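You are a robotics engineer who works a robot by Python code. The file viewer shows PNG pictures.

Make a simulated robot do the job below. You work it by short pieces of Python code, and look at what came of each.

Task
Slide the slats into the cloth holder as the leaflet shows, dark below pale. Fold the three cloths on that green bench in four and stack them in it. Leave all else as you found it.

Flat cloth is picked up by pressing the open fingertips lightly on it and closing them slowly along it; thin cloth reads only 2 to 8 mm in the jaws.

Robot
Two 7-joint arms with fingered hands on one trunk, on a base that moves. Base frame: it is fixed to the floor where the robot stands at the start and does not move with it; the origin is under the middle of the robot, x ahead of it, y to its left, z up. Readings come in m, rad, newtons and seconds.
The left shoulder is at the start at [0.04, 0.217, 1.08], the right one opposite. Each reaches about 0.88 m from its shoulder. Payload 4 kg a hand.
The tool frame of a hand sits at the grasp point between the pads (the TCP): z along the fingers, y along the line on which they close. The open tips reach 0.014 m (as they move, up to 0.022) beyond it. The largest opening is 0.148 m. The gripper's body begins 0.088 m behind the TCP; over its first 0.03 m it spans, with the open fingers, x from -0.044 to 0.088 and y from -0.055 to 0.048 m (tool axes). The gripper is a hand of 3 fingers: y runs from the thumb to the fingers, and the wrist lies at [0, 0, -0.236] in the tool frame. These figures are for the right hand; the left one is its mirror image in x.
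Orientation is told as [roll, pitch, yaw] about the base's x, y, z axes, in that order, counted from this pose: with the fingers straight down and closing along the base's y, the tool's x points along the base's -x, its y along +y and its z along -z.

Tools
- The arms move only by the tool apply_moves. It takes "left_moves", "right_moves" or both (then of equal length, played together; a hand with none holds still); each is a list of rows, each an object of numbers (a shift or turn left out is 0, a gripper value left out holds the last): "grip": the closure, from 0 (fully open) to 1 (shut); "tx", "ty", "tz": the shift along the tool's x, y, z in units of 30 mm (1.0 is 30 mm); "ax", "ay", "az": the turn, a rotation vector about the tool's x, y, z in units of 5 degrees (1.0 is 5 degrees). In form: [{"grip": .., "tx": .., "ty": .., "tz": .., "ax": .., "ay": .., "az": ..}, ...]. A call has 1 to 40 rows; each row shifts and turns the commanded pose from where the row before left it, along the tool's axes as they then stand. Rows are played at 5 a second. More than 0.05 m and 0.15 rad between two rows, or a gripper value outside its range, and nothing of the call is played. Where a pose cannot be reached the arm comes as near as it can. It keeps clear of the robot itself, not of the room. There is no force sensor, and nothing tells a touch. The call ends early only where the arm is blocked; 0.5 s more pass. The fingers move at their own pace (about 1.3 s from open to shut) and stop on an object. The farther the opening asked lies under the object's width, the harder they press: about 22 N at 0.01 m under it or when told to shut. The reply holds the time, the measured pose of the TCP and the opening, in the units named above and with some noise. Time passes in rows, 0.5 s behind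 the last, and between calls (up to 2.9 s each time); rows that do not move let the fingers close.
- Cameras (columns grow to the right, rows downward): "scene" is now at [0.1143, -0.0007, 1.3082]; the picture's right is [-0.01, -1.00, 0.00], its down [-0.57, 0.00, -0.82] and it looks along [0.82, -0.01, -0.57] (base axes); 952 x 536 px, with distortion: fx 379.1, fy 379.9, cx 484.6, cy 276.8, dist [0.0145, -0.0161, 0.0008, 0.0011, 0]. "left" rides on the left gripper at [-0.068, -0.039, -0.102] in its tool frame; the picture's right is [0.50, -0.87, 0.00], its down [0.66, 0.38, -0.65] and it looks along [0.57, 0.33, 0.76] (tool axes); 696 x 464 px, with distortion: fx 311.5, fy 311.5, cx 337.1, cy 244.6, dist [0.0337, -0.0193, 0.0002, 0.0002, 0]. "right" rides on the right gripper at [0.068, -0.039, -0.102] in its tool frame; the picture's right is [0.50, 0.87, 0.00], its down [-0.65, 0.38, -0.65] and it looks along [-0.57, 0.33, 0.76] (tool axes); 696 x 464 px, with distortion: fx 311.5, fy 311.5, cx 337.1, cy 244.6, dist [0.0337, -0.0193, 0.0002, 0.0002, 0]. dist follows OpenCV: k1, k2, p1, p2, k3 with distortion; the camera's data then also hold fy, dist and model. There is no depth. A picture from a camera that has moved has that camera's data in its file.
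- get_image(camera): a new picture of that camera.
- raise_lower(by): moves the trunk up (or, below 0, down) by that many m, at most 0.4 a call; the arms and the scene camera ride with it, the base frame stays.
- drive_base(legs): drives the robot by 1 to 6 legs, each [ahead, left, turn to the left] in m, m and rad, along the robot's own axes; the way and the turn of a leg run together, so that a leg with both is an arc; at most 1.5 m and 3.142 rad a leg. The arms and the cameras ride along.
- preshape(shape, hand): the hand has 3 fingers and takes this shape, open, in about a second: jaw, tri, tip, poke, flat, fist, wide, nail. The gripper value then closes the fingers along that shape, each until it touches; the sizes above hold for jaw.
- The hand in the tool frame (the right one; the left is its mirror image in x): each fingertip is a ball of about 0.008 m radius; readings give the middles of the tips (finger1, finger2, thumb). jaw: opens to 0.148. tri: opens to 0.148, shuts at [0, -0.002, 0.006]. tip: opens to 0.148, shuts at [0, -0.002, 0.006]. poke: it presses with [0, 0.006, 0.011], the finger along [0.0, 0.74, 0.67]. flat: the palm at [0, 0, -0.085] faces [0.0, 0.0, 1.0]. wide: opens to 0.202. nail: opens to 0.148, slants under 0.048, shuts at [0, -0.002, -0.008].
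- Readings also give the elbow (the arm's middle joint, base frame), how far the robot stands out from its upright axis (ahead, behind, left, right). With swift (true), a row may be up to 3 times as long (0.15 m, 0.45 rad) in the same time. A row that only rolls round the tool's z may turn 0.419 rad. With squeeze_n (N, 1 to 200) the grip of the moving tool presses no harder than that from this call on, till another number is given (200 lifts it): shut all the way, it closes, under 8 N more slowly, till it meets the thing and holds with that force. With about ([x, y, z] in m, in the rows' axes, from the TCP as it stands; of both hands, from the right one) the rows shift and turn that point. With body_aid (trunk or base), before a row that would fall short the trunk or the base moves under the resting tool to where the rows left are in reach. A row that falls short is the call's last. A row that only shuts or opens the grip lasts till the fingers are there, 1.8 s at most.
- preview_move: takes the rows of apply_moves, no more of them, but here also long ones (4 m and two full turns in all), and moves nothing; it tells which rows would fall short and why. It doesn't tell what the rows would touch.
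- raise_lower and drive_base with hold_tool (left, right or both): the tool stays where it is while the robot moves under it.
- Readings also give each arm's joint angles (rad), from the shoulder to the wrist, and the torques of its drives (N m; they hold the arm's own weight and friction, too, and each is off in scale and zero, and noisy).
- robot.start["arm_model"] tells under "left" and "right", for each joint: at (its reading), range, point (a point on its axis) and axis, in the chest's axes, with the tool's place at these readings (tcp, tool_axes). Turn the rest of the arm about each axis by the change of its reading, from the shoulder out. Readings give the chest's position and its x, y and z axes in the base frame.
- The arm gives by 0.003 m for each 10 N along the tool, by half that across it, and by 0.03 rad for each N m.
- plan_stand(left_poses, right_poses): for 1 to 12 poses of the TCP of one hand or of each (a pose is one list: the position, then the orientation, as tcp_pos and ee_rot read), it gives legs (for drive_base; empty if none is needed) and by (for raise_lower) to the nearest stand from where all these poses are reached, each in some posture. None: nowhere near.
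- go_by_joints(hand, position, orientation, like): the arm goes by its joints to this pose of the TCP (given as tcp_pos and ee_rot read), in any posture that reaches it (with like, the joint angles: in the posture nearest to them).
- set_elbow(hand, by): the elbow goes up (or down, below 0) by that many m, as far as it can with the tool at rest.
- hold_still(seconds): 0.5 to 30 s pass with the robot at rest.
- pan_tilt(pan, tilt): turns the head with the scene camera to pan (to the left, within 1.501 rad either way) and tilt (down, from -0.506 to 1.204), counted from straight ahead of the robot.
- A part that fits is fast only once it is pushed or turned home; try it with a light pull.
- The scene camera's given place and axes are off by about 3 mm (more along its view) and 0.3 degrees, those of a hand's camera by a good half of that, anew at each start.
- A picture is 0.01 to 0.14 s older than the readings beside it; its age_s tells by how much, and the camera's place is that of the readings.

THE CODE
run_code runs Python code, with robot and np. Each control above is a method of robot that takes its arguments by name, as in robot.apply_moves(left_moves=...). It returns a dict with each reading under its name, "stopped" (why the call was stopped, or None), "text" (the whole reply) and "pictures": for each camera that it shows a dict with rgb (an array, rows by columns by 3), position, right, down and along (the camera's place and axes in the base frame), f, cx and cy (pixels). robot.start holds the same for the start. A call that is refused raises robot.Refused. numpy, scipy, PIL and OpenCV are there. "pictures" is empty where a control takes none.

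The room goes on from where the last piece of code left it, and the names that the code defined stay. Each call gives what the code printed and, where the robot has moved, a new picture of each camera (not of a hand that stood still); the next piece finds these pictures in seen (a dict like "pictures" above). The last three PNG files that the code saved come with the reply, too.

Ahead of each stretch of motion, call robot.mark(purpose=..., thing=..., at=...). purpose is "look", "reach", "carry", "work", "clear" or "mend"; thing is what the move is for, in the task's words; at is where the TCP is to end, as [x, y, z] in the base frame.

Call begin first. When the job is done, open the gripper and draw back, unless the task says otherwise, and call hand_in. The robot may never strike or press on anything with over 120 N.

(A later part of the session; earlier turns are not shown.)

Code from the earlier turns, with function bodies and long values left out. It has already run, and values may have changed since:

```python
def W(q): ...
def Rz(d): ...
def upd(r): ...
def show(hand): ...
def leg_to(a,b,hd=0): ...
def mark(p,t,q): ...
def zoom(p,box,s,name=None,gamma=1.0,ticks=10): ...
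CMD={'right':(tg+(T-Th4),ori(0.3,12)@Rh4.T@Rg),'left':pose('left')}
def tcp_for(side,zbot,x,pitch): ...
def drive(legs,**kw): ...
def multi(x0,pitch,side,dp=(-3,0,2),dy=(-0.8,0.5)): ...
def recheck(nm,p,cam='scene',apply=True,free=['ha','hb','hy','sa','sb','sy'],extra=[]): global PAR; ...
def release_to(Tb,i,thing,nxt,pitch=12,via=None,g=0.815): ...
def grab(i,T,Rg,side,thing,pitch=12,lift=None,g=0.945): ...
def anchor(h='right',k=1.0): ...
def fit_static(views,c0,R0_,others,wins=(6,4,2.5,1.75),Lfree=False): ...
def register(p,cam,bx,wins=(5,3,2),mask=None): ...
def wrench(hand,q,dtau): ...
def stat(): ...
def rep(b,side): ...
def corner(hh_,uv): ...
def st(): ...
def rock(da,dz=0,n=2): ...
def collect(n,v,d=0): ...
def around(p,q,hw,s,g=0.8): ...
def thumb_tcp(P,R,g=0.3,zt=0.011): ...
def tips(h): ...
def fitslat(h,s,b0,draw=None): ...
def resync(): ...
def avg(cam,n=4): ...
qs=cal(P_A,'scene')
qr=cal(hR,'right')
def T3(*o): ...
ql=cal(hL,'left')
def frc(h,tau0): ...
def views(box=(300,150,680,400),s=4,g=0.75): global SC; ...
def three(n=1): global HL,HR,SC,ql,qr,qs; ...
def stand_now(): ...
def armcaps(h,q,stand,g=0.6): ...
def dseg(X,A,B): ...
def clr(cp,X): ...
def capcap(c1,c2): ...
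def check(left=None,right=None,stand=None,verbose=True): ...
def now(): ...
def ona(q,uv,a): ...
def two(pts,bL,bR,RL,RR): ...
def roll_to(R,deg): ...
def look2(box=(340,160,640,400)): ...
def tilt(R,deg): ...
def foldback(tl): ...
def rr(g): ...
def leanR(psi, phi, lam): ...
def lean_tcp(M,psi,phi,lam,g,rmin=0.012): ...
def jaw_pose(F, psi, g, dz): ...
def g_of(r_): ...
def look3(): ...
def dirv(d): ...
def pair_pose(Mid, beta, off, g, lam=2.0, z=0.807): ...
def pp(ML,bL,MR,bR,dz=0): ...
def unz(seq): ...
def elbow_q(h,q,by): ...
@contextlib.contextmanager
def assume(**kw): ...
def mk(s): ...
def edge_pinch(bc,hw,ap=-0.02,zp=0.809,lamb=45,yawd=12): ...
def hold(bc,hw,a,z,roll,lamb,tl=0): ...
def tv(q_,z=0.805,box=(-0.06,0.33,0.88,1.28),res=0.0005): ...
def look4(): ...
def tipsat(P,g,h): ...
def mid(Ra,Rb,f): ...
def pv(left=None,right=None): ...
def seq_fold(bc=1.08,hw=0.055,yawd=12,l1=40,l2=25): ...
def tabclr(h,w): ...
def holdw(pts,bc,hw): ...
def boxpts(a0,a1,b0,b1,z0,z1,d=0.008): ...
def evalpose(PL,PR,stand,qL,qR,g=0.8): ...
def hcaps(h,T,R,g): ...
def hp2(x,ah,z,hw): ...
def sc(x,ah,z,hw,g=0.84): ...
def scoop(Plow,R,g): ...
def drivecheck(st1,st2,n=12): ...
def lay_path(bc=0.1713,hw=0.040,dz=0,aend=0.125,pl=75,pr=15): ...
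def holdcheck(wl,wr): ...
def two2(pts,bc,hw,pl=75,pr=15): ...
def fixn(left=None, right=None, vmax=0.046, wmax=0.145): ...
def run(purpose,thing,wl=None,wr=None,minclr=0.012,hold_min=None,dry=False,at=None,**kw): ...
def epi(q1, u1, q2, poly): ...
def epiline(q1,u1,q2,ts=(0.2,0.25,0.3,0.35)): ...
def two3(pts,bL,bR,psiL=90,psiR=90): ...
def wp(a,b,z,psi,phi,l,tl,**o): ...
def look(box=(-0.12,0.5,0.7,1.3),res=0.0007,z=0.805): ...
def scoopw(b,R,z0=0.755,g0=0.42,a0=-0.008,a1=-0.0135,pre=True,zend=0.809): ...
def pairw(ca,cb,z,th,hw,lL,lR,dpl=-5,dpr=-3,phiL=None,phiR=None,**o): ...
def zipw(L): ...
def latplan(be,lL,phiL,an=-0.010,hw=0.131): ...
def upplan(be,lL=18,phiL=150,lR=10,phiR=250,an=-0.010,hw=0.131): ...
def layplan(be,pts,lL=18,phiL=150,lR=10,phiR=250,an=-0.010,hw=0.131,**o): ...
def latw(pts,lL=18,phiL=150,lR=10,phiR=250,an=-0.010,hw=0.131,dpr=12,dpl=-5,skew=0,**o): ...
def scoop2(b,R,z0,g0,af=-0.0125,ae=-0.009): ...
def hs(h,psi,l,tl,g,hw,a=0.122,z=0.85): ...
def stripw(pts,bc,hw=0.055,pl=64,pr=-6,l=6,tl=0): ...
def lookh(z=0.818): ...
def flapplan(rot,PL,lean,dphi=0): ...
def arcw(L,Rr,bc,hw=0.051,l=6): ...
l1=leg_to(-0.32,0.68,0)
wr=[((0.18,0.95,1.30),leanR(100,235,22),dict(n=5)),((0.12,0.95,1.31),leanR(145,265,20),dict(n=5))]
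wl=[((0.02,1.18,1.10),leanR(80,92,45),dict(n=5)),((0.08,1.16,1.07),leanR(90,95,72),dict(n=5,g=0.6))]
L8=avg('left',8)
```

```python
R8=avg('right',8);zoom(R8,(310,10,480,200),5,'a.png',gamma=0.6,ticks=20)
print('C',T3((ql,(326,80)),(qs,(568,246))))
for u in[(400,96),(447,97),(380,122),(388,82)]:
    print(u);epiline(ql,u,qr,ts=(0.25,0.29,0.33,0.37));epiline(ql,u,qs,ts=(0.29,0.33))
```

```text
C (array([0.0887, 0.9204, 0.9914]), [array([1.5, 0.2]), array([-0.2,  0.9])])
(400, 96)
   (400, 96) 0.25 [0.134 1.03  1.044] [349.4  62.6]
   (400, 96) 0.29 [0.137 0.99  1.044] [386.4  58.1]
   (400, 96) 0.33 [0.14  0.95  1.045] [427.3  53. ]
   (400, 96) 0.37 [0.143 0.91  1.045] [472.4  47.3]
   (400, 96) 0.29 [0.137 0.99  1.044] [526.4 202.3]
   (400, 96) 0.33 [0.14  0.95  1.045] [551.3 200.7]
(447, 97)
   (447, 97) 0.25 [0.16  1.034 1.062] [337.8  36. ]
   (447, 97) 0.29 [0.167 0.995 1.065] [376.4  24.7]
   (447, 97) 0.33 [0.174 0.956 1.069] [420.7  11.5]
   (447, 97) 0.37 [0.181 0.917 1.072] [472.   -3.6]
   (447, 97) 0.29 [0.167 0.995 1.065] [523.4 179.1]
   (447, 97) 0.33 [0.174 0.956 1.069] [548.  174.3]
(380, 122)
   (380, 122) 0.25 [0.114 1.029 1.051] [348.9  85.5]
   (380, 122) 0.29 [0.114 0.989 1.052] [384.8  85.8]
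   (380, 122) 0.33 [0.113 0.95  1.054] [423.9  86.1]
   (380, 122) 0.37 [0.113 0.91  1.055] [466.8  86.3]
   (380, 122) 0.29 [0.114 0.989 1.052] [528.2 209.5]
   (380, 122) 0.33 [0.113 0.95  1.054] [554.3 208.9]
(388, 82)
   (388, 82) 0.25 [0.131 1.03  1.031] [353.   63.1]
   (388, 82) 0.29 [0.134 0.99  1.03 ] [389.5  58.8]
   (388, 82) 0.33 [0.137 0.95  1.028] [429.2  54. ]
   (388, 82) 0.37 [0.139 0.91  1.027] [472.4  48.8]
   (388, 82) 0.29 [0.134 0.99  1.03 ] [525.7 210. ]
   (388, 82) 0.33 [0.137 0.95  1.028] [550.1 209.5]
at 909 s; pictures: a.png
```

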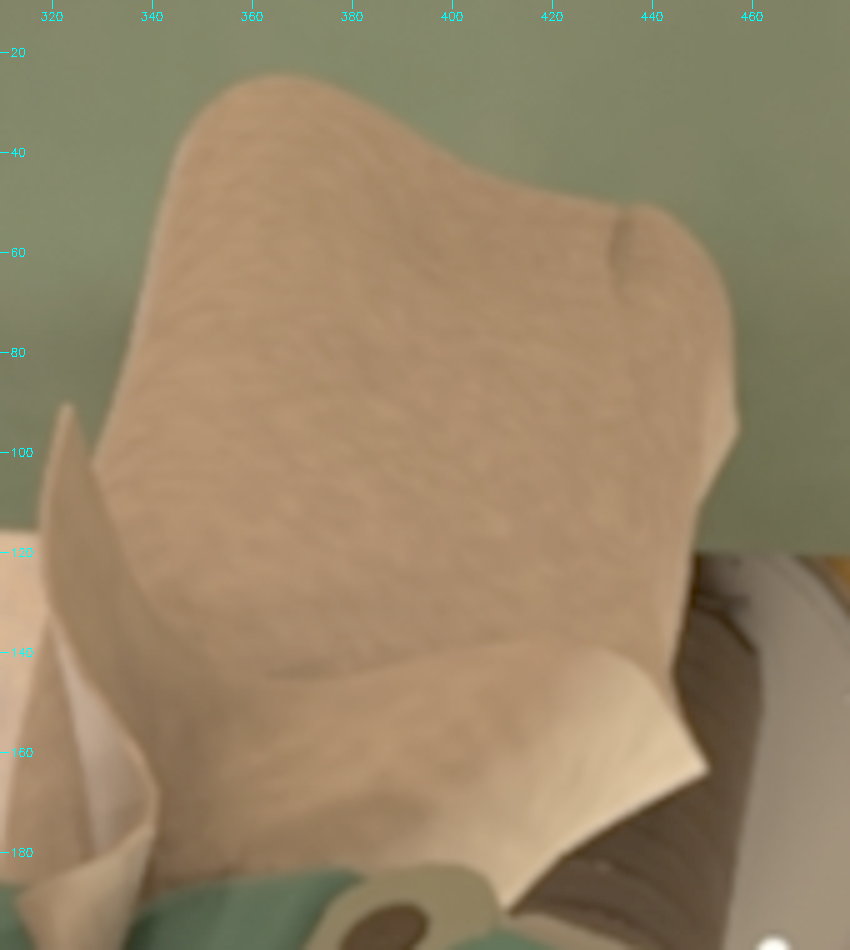

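```python
Rq=leanR(62,62,72)
wr=[((0.02,0.93,1.31),Rz(18)@CMD['right'][1],dict(n=6))]
wl=[((0.085,1.07,1.10),Rq,dict(n=6,g=0.55))]
print(run('reach','grey cloth',wl,wr))
upd(robot.hold_still(seconds=2));three(4)
zoom(SC,(440,60,680,330),3.6,'a.png',gamma=0.7,ticks=20)
```

```text
6 rows; min {'L-tote': (0.068, 0), 'L-leaf': (0.26, 5), 'R-leaf': (0.28, 0), 'R-tote': (0.472, 0), 'L-R': (0.196, 5), 'ikL': (-0.0, 5), 'ikR': (-0.025, 5), 'jmL': (0.801, 0), 'jmR': (0.032, 2)} q [ 1.36  0.53 -1.55  1.25 -0.89  1.55 -0.52] [ 2.12  0.73 -1.57  1.75  2.83 -1.84 -2.68]
right hand would fall short: row 6 (row 6: joint 5 at its end (1 is at the shoulder); short by 0.018 m and 0.052 rad; another posture of the arm reaches the last pose; with body_aid the robot looks for a place from which the rows 
NOT RUN
False
at 911 s; pictures: scene, a.png
```

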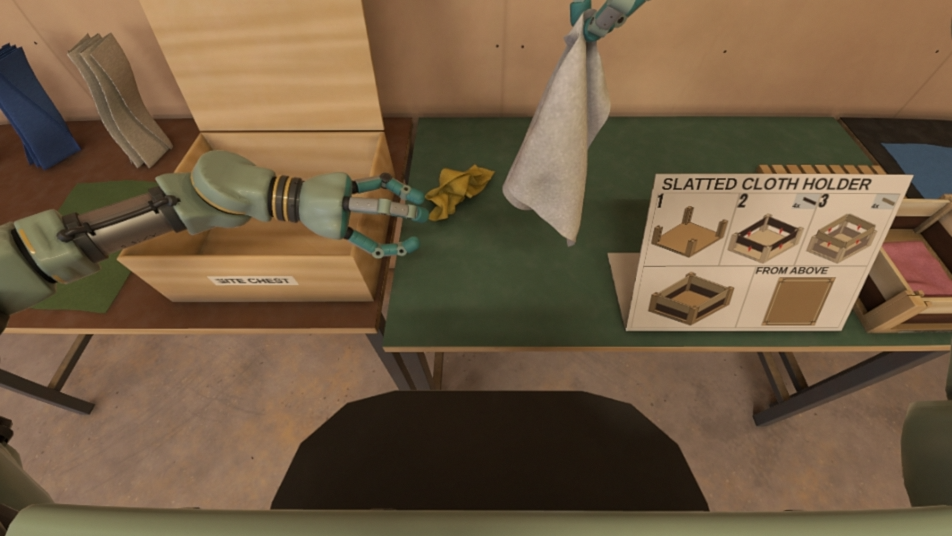

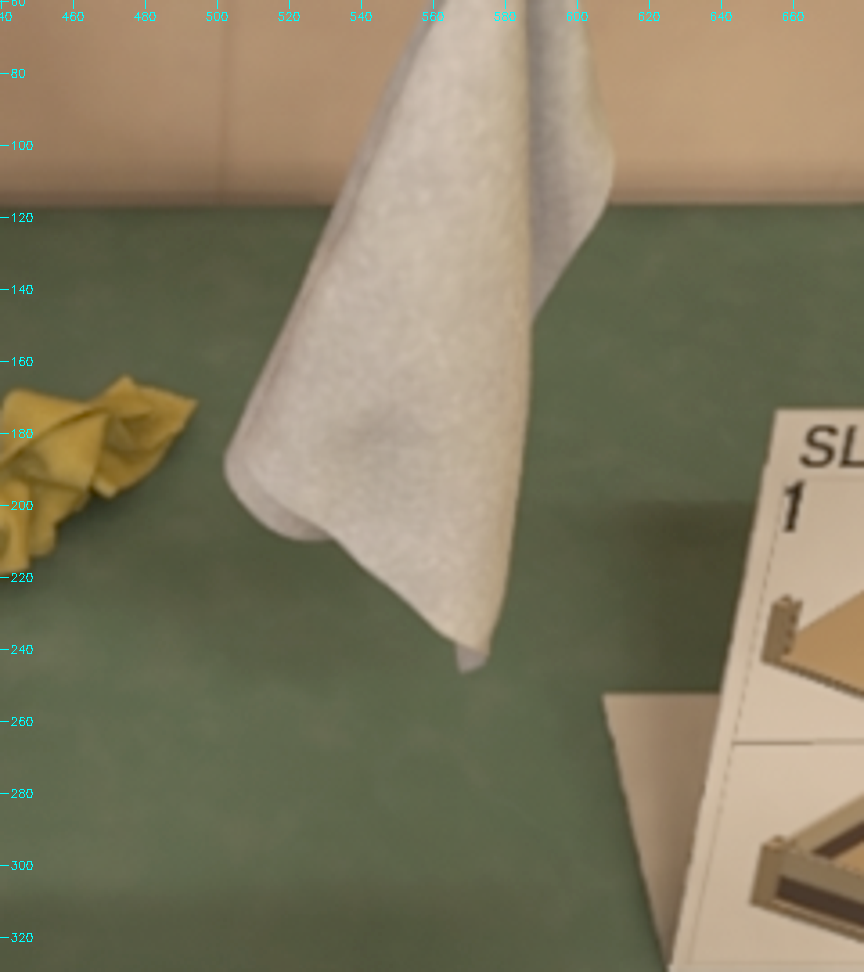

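```python
Rq=leanR(64,64,72)
wr=[((0.06,0.95,1.295),leanR(163,258,20),dict(n=6))]
wl=[((0.12,1.09,1.085),Rq,dict(n=6,g=0.55))]
if run('reach','grey cloth',wl,wr):
    upd(robot.hold_still(seconds=2));three(4)
    zoom(SC,(440,60,680,330),3.6,'a.png',gamma=0.7,ticks=20)
```

```text
6 rows; min {'L-tote': (0.065, 0), 'L-leaf': (0.273, 5), 'R-leaf': (0.278, 0), 'R-tote': (0.46, 5), 'L-R': (0.193, 5), 'ikL': (-0.0, 5), 'ikR': (-0.0, 0), 'jmL': (0.827, 0), 'jmR': (0.146, 0)} q [ 1.35  0.48 -1.57  1.04 -0.92  1.69 -0.66] [ 1.78  0.59 -1.08  1.74  2.7  -2.22 -2.33]
left [0.1219 1.0909 1.0851] [ 0.01 72.13 63.81] gap 0.0658 q [ 1.36  0.5  -1.56  1.06 -0.93  1.69 -0.64]
   err mm [1.9 0.9 0.1] deg [-0.11  0.06 -0.2 ]
right [0.0608 0.9511 1.2941] [-20.14  -1.75 163.09] gap 0.0169 q [ 1.79  0.59 -1.08  1.76  2.7  -2.2  -2.31]
   err mm [ 0.8  1.1 -0.9] deg [ 0.21 -0.03 -0.21]
at 919 s; pictures: scene, right, left, a.png
```

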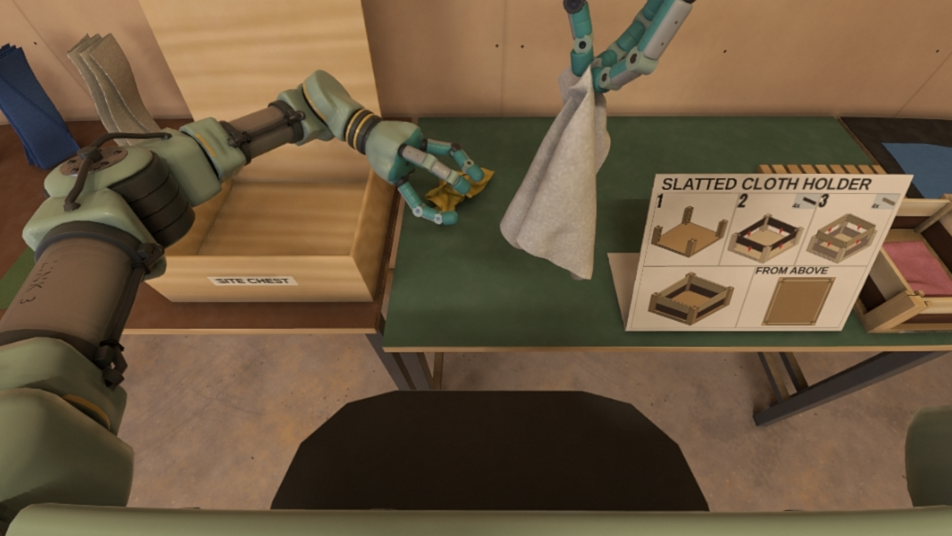

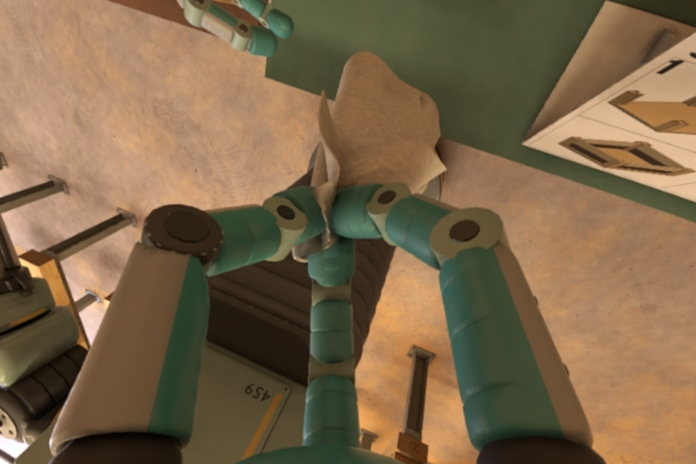

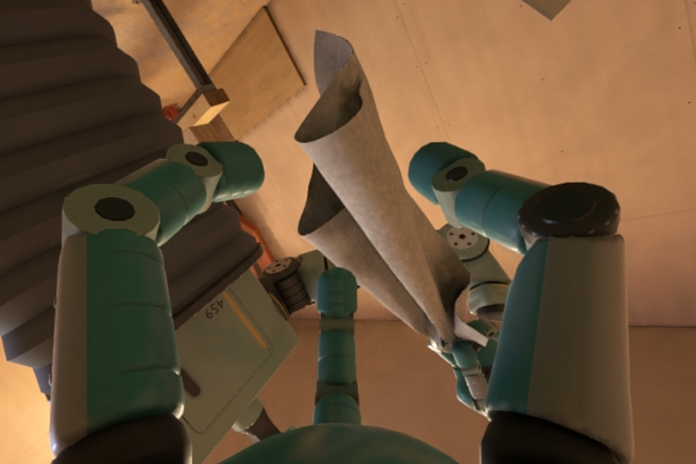

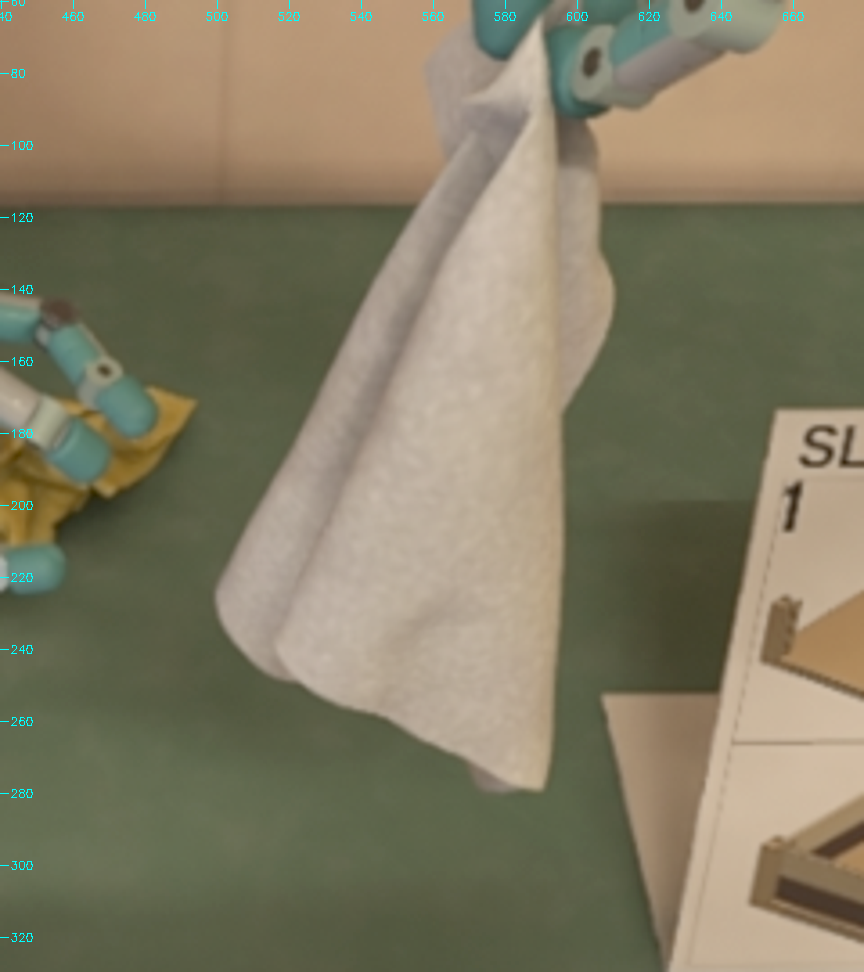

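```python
L8=avg('left',8)
zoom(L8,(280,20,440,260),4.5,'a.png',gamma=0.55,ticks=20)
print('apex',T3((ql,(296,139)),(qs,(500,226)),(qr,(356,52))))
print('lobe2',T3((ql,(300,232)),(qs,(517,240))))
for u in[(330,135),(350,120),(362,105),(358,62),(352,45)]: print(u,epi(ql,u,qr,[(345,60),(362,51),(380,58),(400,78),(428,93),(438,110),(440,135)]))
for u in[(310,115),(325,92),(345,68)]: print(u,epi(ql,u,qs,[(500,226),(505,238),(517,248),(523,249)]))
```

```text
apex (array([0.0911, 1.0341, 1.0423]), [array([ 18., -19.]), array([-1.3, -1. ]), array([-10.5,  10.6])])
lobe2 (array([0.0057, 1.0148, 1.11  ]), [array([0.6, 0. ]), array([-0.2,  0.3])])
(330, 135) (array([0.0945, 1.032 , 1.0533]), np.float64(0.3))
(350, 120) (array([0.1032, 1.0207, 1.0518]), np.float64(0.2))
(362, 105) (array([0.1047, 1.005 , 1.0479]), np.float64(0.1))
(358, 62) (array([0.0877, 0.9576, 1.0212]), np.float64(0.0))
(352, 45) (array([0.0775, 0.9368, 1.0064]), np.float64(0.1))
(310, 115) (array([0.0873, 1.0306, 1.0387]), np.float64(0.1))
(325, 92) (array([0.1024, 1.0291, 1.0333]), np.float64(3.1))
(345, 68) (array([0.1166, 1.0247, 1.0292]), np.float64(8.7))
at 919 s; pictures: a.png
```

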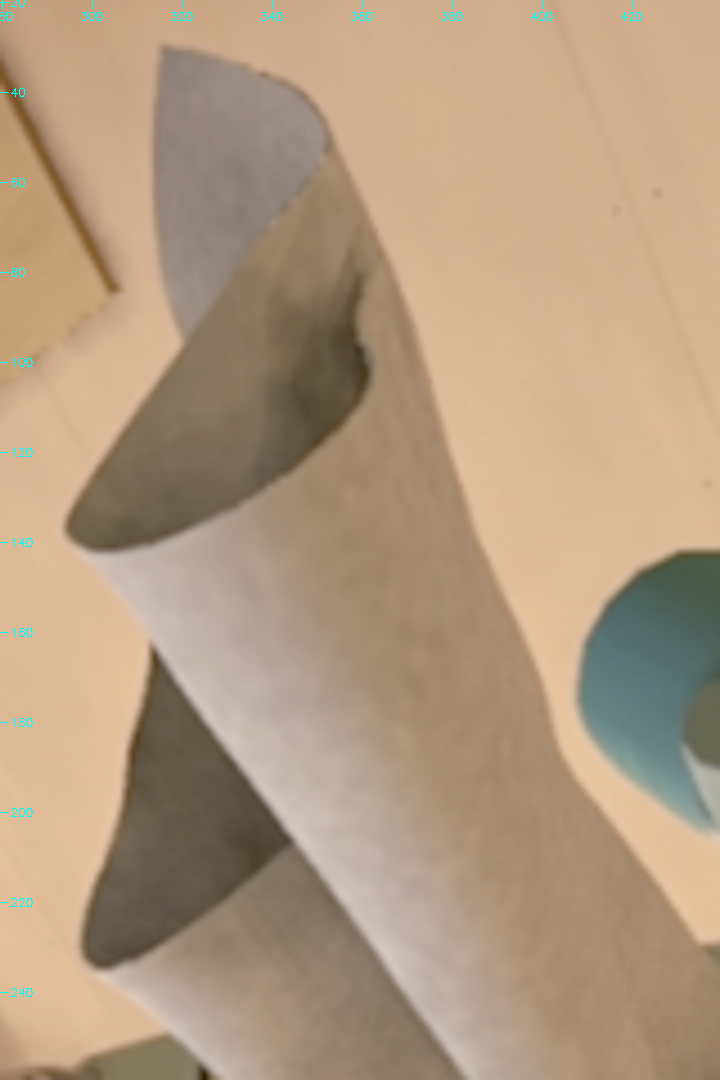

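```python
Rq=leanR(90,90,74);Pp=np.array([0.083,1.010,1.069])-0.006*Rq[:,2];off=np.array([-0.010,0,0])
wl=[(Pp+off-0.05*Rq[:,2],Rq,dict(n=4,g=0.45)),(Pp+off,Rq,dict(n=3)),(Pp,Rq,dict(n=5,g=1.0)),(None,None,dict(n=2))]
print(run('reach','grey cloth',wl,None))
```

```text
14 rows; min {'L-tote': (0.108, 3), 'L-leaf': (0.221, 6), 'R-leaf': (0.289, 0), 'R-tote': (0.464, 0), 'L-R': (0.16, 6), 'ikL': (-0.0, 0), 'ikR': (0.0, 0), 'jmL': (0.706, 3), 'jmR': (0.162, 0)} q [ 1.22  0.68 -1.53  1.75 -0.8   0.58  0.11] [ 1.79  0.59 -1.08  1.76  2.7  -2.2  -2.31]
left [0.0839 1.0157 1.0697] [-0.75 73.91 89.17] gap 0.0 q [ 1.25  0.68 -1.56  1.76 -0.76  0.56  0.09]
   err mm [ 0.9 -0.  -0.9] deg [ 0.09 -0.21 -0.12]
True
at 925 s; pictures: scene, left
```

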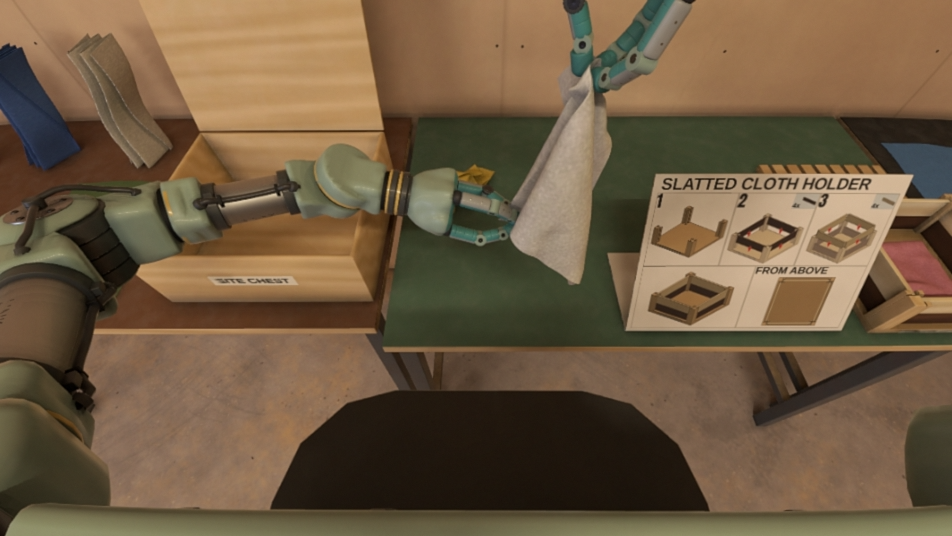

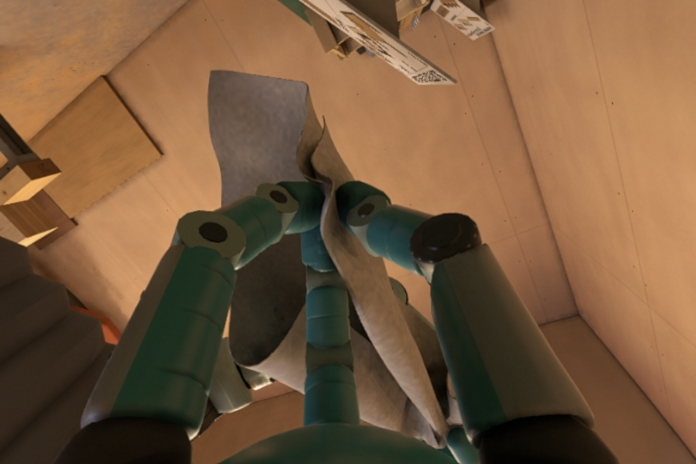

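```python
TL,RL=CMD['left'];TR,RR=CMD['right'];RLe=leanR(90,92,12);RRe=leanR(155,265,20)
wl=[];wr=[];c0=(TL+TR)/2;d0=TL-TR;c1=np.array([-0.02,1.04,1.10]);ang0=np.arctan2(d0[2],d0[1])
for f in(0.25,0.5,0.75,1.0):
    c=c0+(c1-c0)*f;an=ang0*(1-f);d=np.array([0.011*(1-f),np.cos(an),np.sin(an)])*[1,0.117+0.006*f,0.117+0.006*f]
    wl.append((c+d,mid(RL,RLe,f),dict(n=3)));wr.append((c-d,mid(RR,RRe,f),dict(n=3)))
print(run('work','grey cloth',wl,wr))
upd(robot.hold_still(seconds=1.5));three(3)
zoom(SC,(350,200,650,420),4,'a.png',gamma=0.7,ticks=20)
```

```text
12 rows; min {'L-tote': (0.115, 2), 'L-leaf': (0.246, 0), 'R-leaf': (0.183, 11), 'R-tote': (0.392, 11), 'L-R': (0.16, 11), 'ikL': (-0.0, 6), 'ikR': (-0.0, 11), 'jmL': (0.111, 11), 'jmR': (0.178, 0)} q [ 2.36  0.46 -2.45  2.24 -1.29  0.75  1.05] [ 1.27  0.81 -1.03  2.28  2.28 -1.95 -2.21]
left [-0.02    1.1623  1.1002] [-0.6  12.1  90.02] gap 0.0 q [ 2.22  0.6  -2.22  2.25 -1.52  1.01  1.12]
   err mm [ 0.  -0.7  0.2] deg [-0.11 -0.17  0.1 ]
right [-0.0219  0.9181  1.0993] [-19.19  -6.87 156.23] gap 0.0148 q [ 1.28  0.82 -1.03  2.3   2.28 -1.94 -2.21]
   err mm [-1.9  1.1 -0.7] deg [0.34 0.02 0.08]
True
at 931 s; pictures: scene, right, left, a.png
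```

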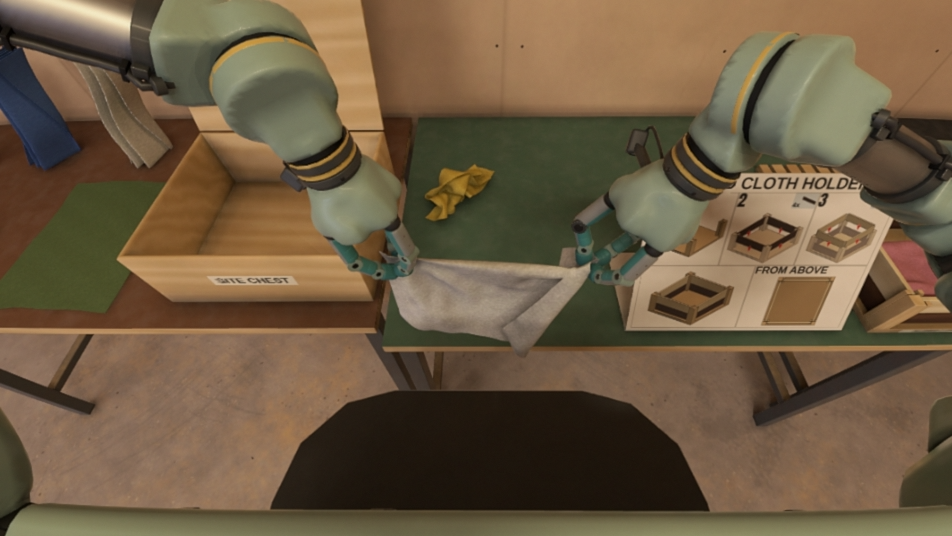

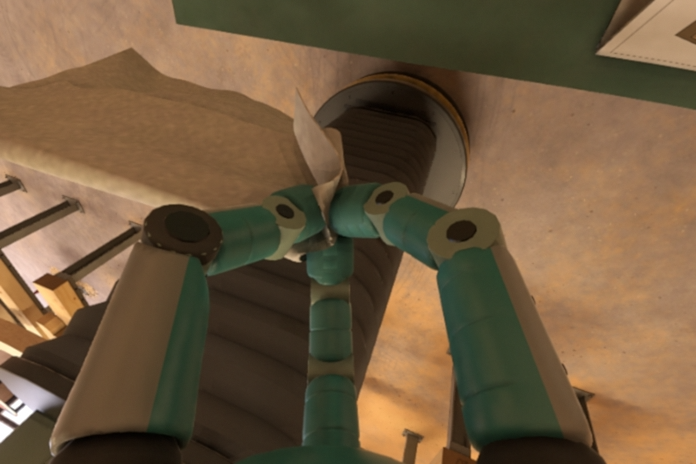

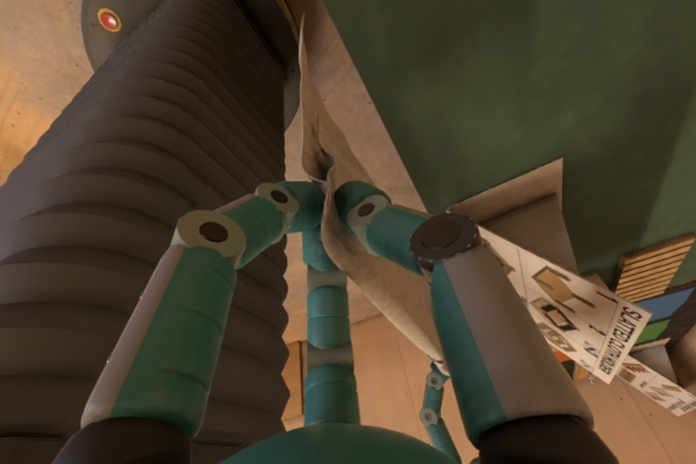

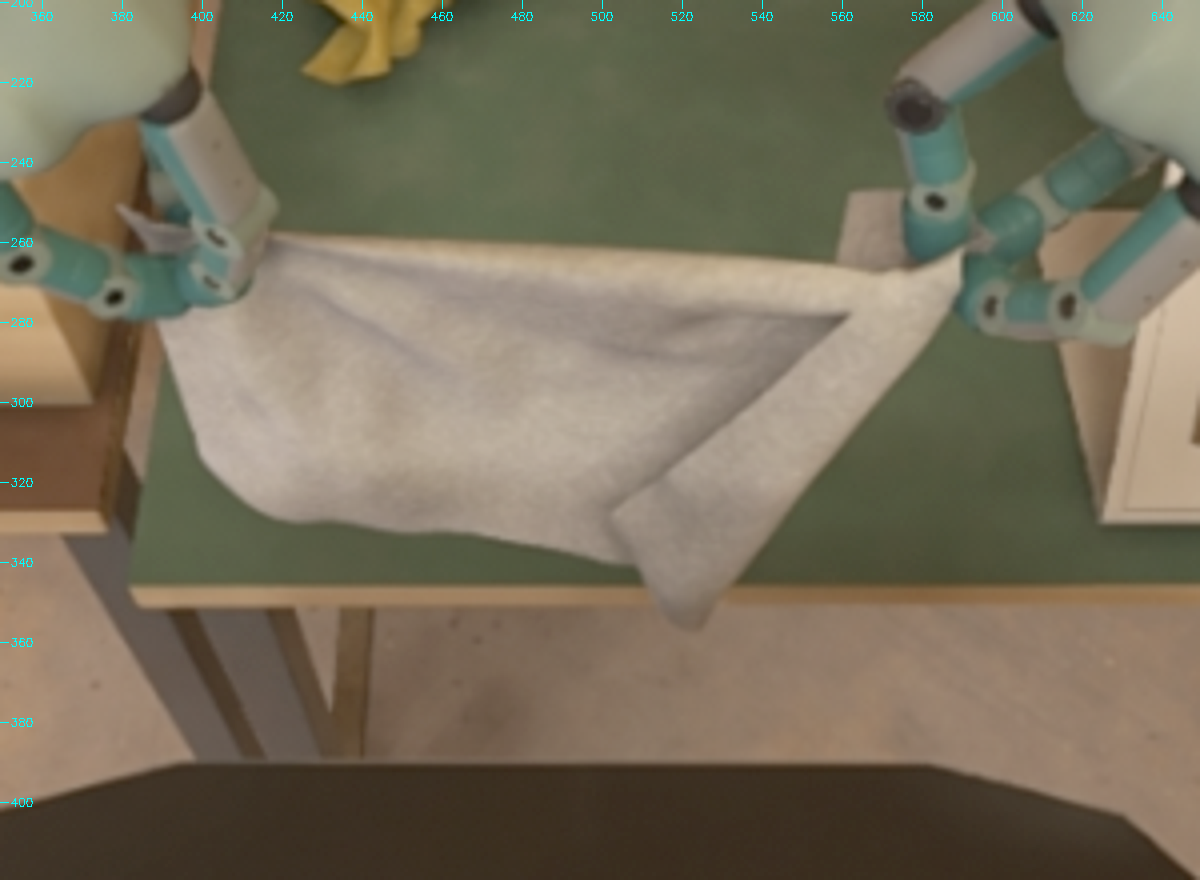

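```python
wl=[((-0.02,1.155,1.16),leanR(90,92,25),dict(n=3)),((-0.02,1.125,1.215),leanR(90,92,35),dict(n=3))]
wr=[((-0.02,0.94,1.05),leanR(175,260,10),dict(n=3)),((-0.02,0.985,1.02),leanR(195,240,5),dict(n=3))]
if run('work','grey cloth',wl,wr):
    upd(robot.hold_still(seconds=1.0));three(3)
    zoom(SC,(350,150,650,420),3.6,'a.png',gamma=0.7,ticks=20)
```

```text
6 rows; min {'L-tote': (0.222, 0), 'L-leaf': (0.403, 5), 'R-leaf': (0.17, 5), 'R-tote': (0.293, 5), 'L-R': (0.068, 5), 'ikL': (-0.0, 0), 'ikR': (-0.0, 5), 'jmL': (0.273, 0), 'jmR': (0.236, 0)} q [ 2.23  0.82 -1.97  2.19 -1.18  0.97  0.9 ] [ 1.24  0.46 -1.27  2.2   2.16 -2.24 -2.51]
left [-0.0204  1.1254  1.2116] [-1.21 34.3  89.75] gap 0.0 q [ 2.24  0.81 -1.97  2.21 -1.2   0.97  0.92]
   err mm [-0.4  0.4 -3.4] deg [0.67 0.15 0.08]
right [-0.0201  0.9884  1.0222] [  -4.27    3.79 -165.36] gap 0.0153 q [ 1.25  0.46 -1.28  2.22  2.15 -2.22 -2.5 ]
   err mm [-0.1  3.4  2.2] deg [ 0.77 -0.07 -0.2 ]
at 937 s; pictures: scene, right, left, a.png
```

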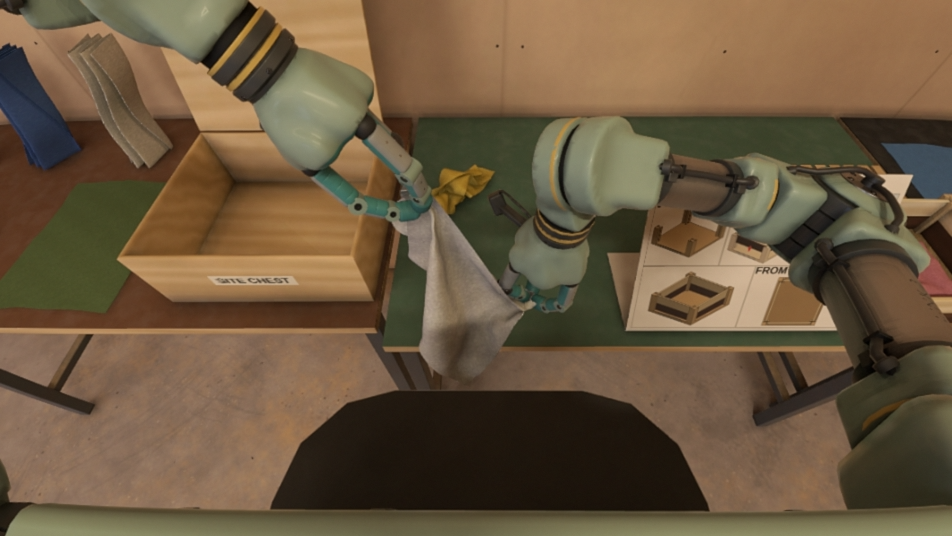

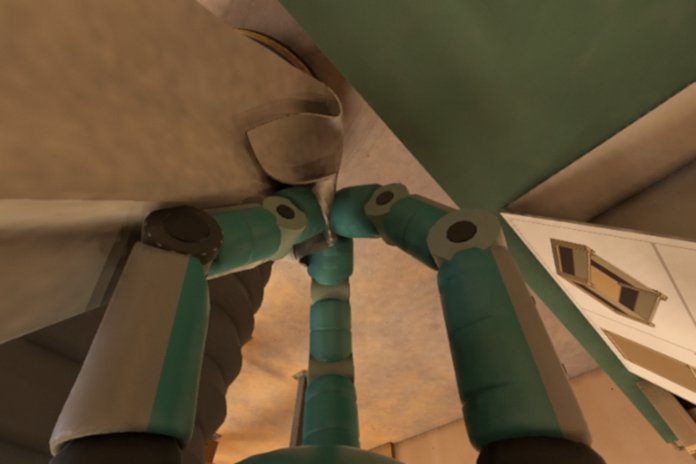

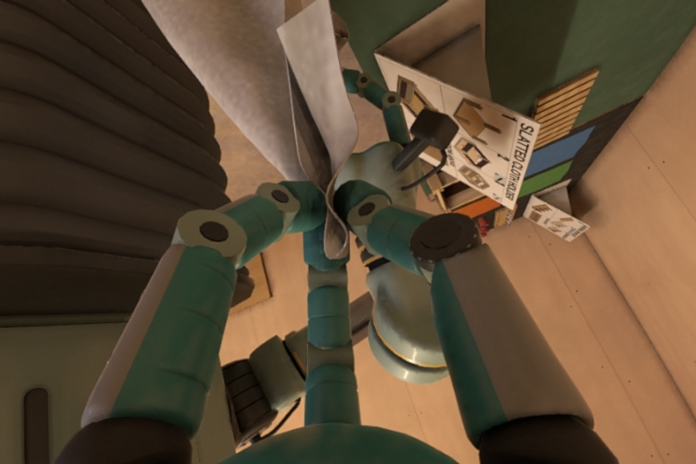

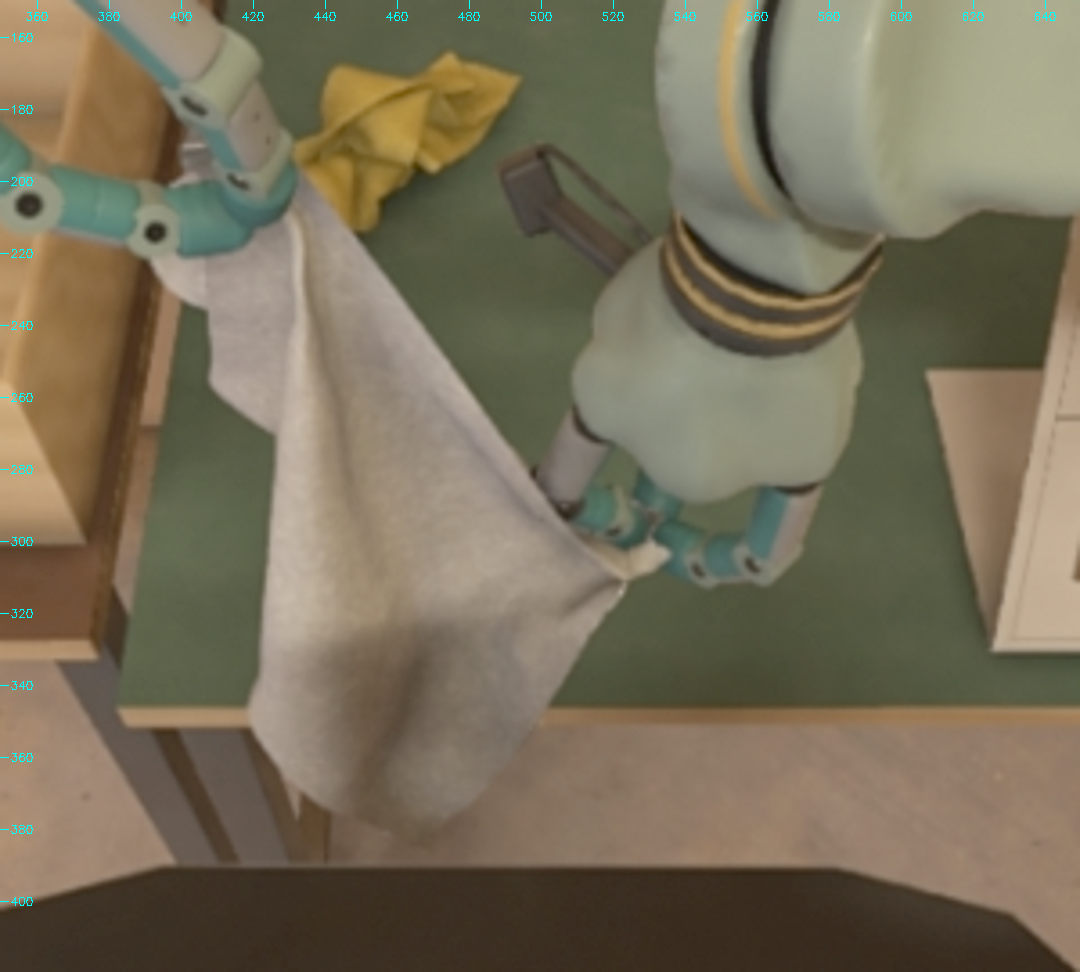

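```python
wl=[((-0.03,1.152,1.145),leanR(90,92,22),dict(n=3)),((-0.04,1.16,1.06),leanR(90,92,12),dict(n=3))]
wr=[((-0.03,0.945,1.04),leanR(190,250,8),dict(n=3)),((-0.04,0.922,1.06),leanR(185,260,8),dict(n=3))]
if run('work','grey cloth',wl,wr):
    upd(robot.hold_still(seconds=1.0));three(3)
    zoom(SC,(350,200,650,420),4,'a.png',gamma=0.7,ticks=20)
```

```text
6 rows; min {'L-tote': (0.194, 5), 'L-leaf': (0.401, 5), 'R-leaf': (0.179, 0), 'R-tote': (0.309, 0), 'L-R': (0.089, 0), 'ikL': (-0.0, 3), 'ikR': (-0.0, 5), 'jmL': (0.191, 5), 'jmR': (0.173, 5)} q [ 2.14  0.55 -2.28  2.32 -1.67  0.89  1.32] [ 1.29  0.7  -1.19  2.34  2.27 -2.14 -2.46]
left [-0.0395  1.1583  1.0602] [-0.71 12.37 89.68] gap 0.0 q [ 2.11  0.59 -2.22  2.34 -1.72  0.96  1.32]
   err mm [ 0.5 -1.7  0.2] deg [-0.38 -0.28 -0.22]
right [-0.0403  0.9239  1.0577] [  -8.03    2.08 -175.39] gap 0.0155 q [ 1.31  0.69 -1.2   2.35  2.26 -2.13 -2.44]
   err mm [-0.3  1.9 -2.3] deg [ 0.29  0.   -0.24]
at 942 s; pictures: scene, right, left, a.png
```

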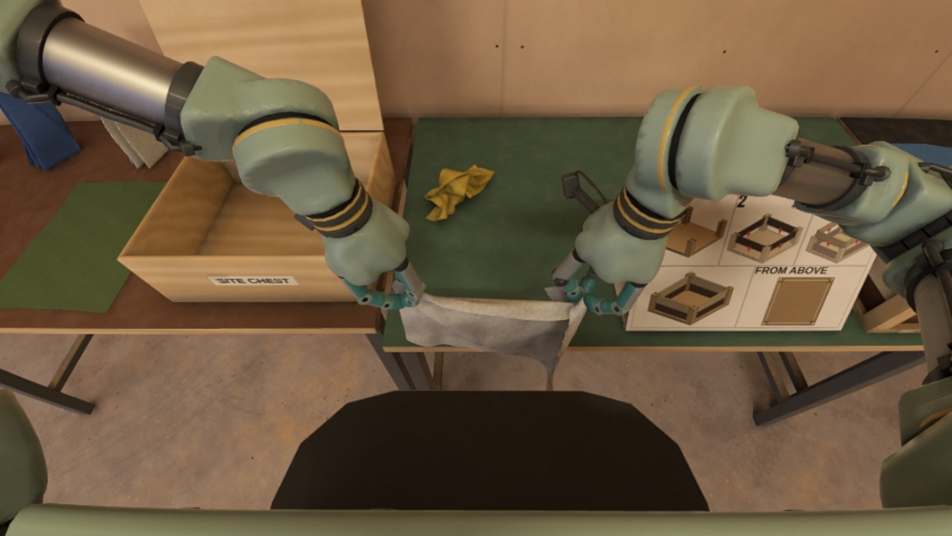

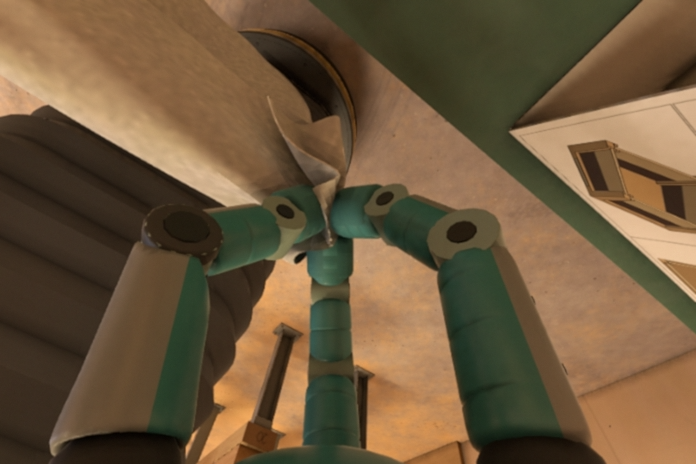

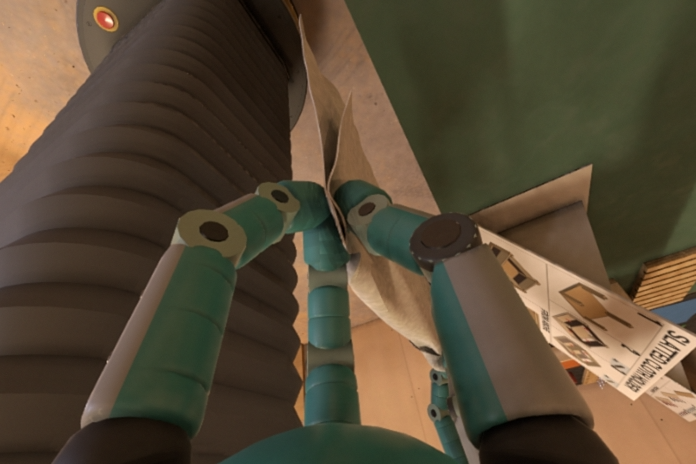

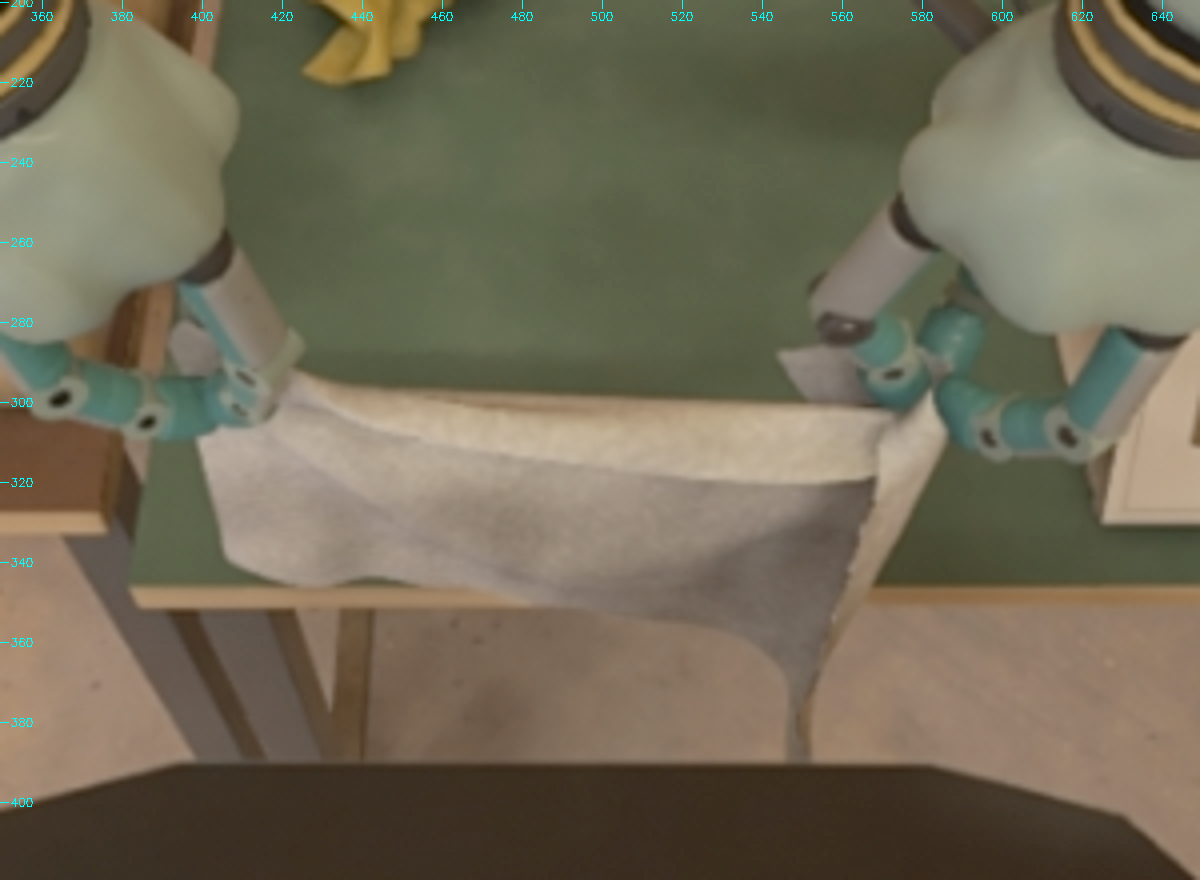

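```python
wl=[((-0.05,1.158,0.955),leanR(90,92,8),dict(n=3)),((0.0,1.162,0.895),leanR(90,92,6),dict(n=3)),((0.07,1.166,0.86),leanR(90,92,3),dict(n=3)),((0.14,1.168,0.845),leanR(90,92,0),dict(n=3))]
wr=[((-0.05,0.922,0.93),leanR(185,260,3),dict(n=3)),((0.0,0.926,0.875),leanR(183,90,3),dict(n=3)),((0.07,0.931,0.852),leanR(178,90,5),dict(n=3)),((0.14,0.933,0.845),leanR(170,90,5),dict(n=3))]
print(run('work','grey cloth',wl,wr));look()
```

```text
12 rows; min {'L-tote': (0.018, 8), 'L-leaf': (0.322, 11), 'R-leaf': (0.082, 11), 'R-tote': (0.281, 8), 'L-R': (0.084, 11), 'ikL': (-0.0, 11), 'ikR': (-0.001, 11), 'jmL': (0.158, 7), 'jmR': (0.032, 11)} q [ 1.58  0.22 -2.37  1.33 -1.57  0.94  0.75] [ 0.93  0.28 -1.1   1.31  1.57 -2.1  -2.97]
left [0.1401 1.1662 0.8465] [ 0.12  0.2  89.99] gap 0.0 q [ 1.52  0.29 -2.2   1.36 -1.76  1.09  0.76]
   err mm [ 0.1 -1.8  1.5] deg [-0.2   0.12 -0.01]
right [0.1412 0.9353 0.8436] [  4.52   0.96 169.88] gap 0.0154 q [ 0.96  0.3  -1.14  1.33  1.6  -2.08 -2.95]
   err mm [ 1.2  2.3 -1.4] deg [ 0.38 -0.16 -0.15]
True
at 946 s; pictures: scene, right, left, b.png
```

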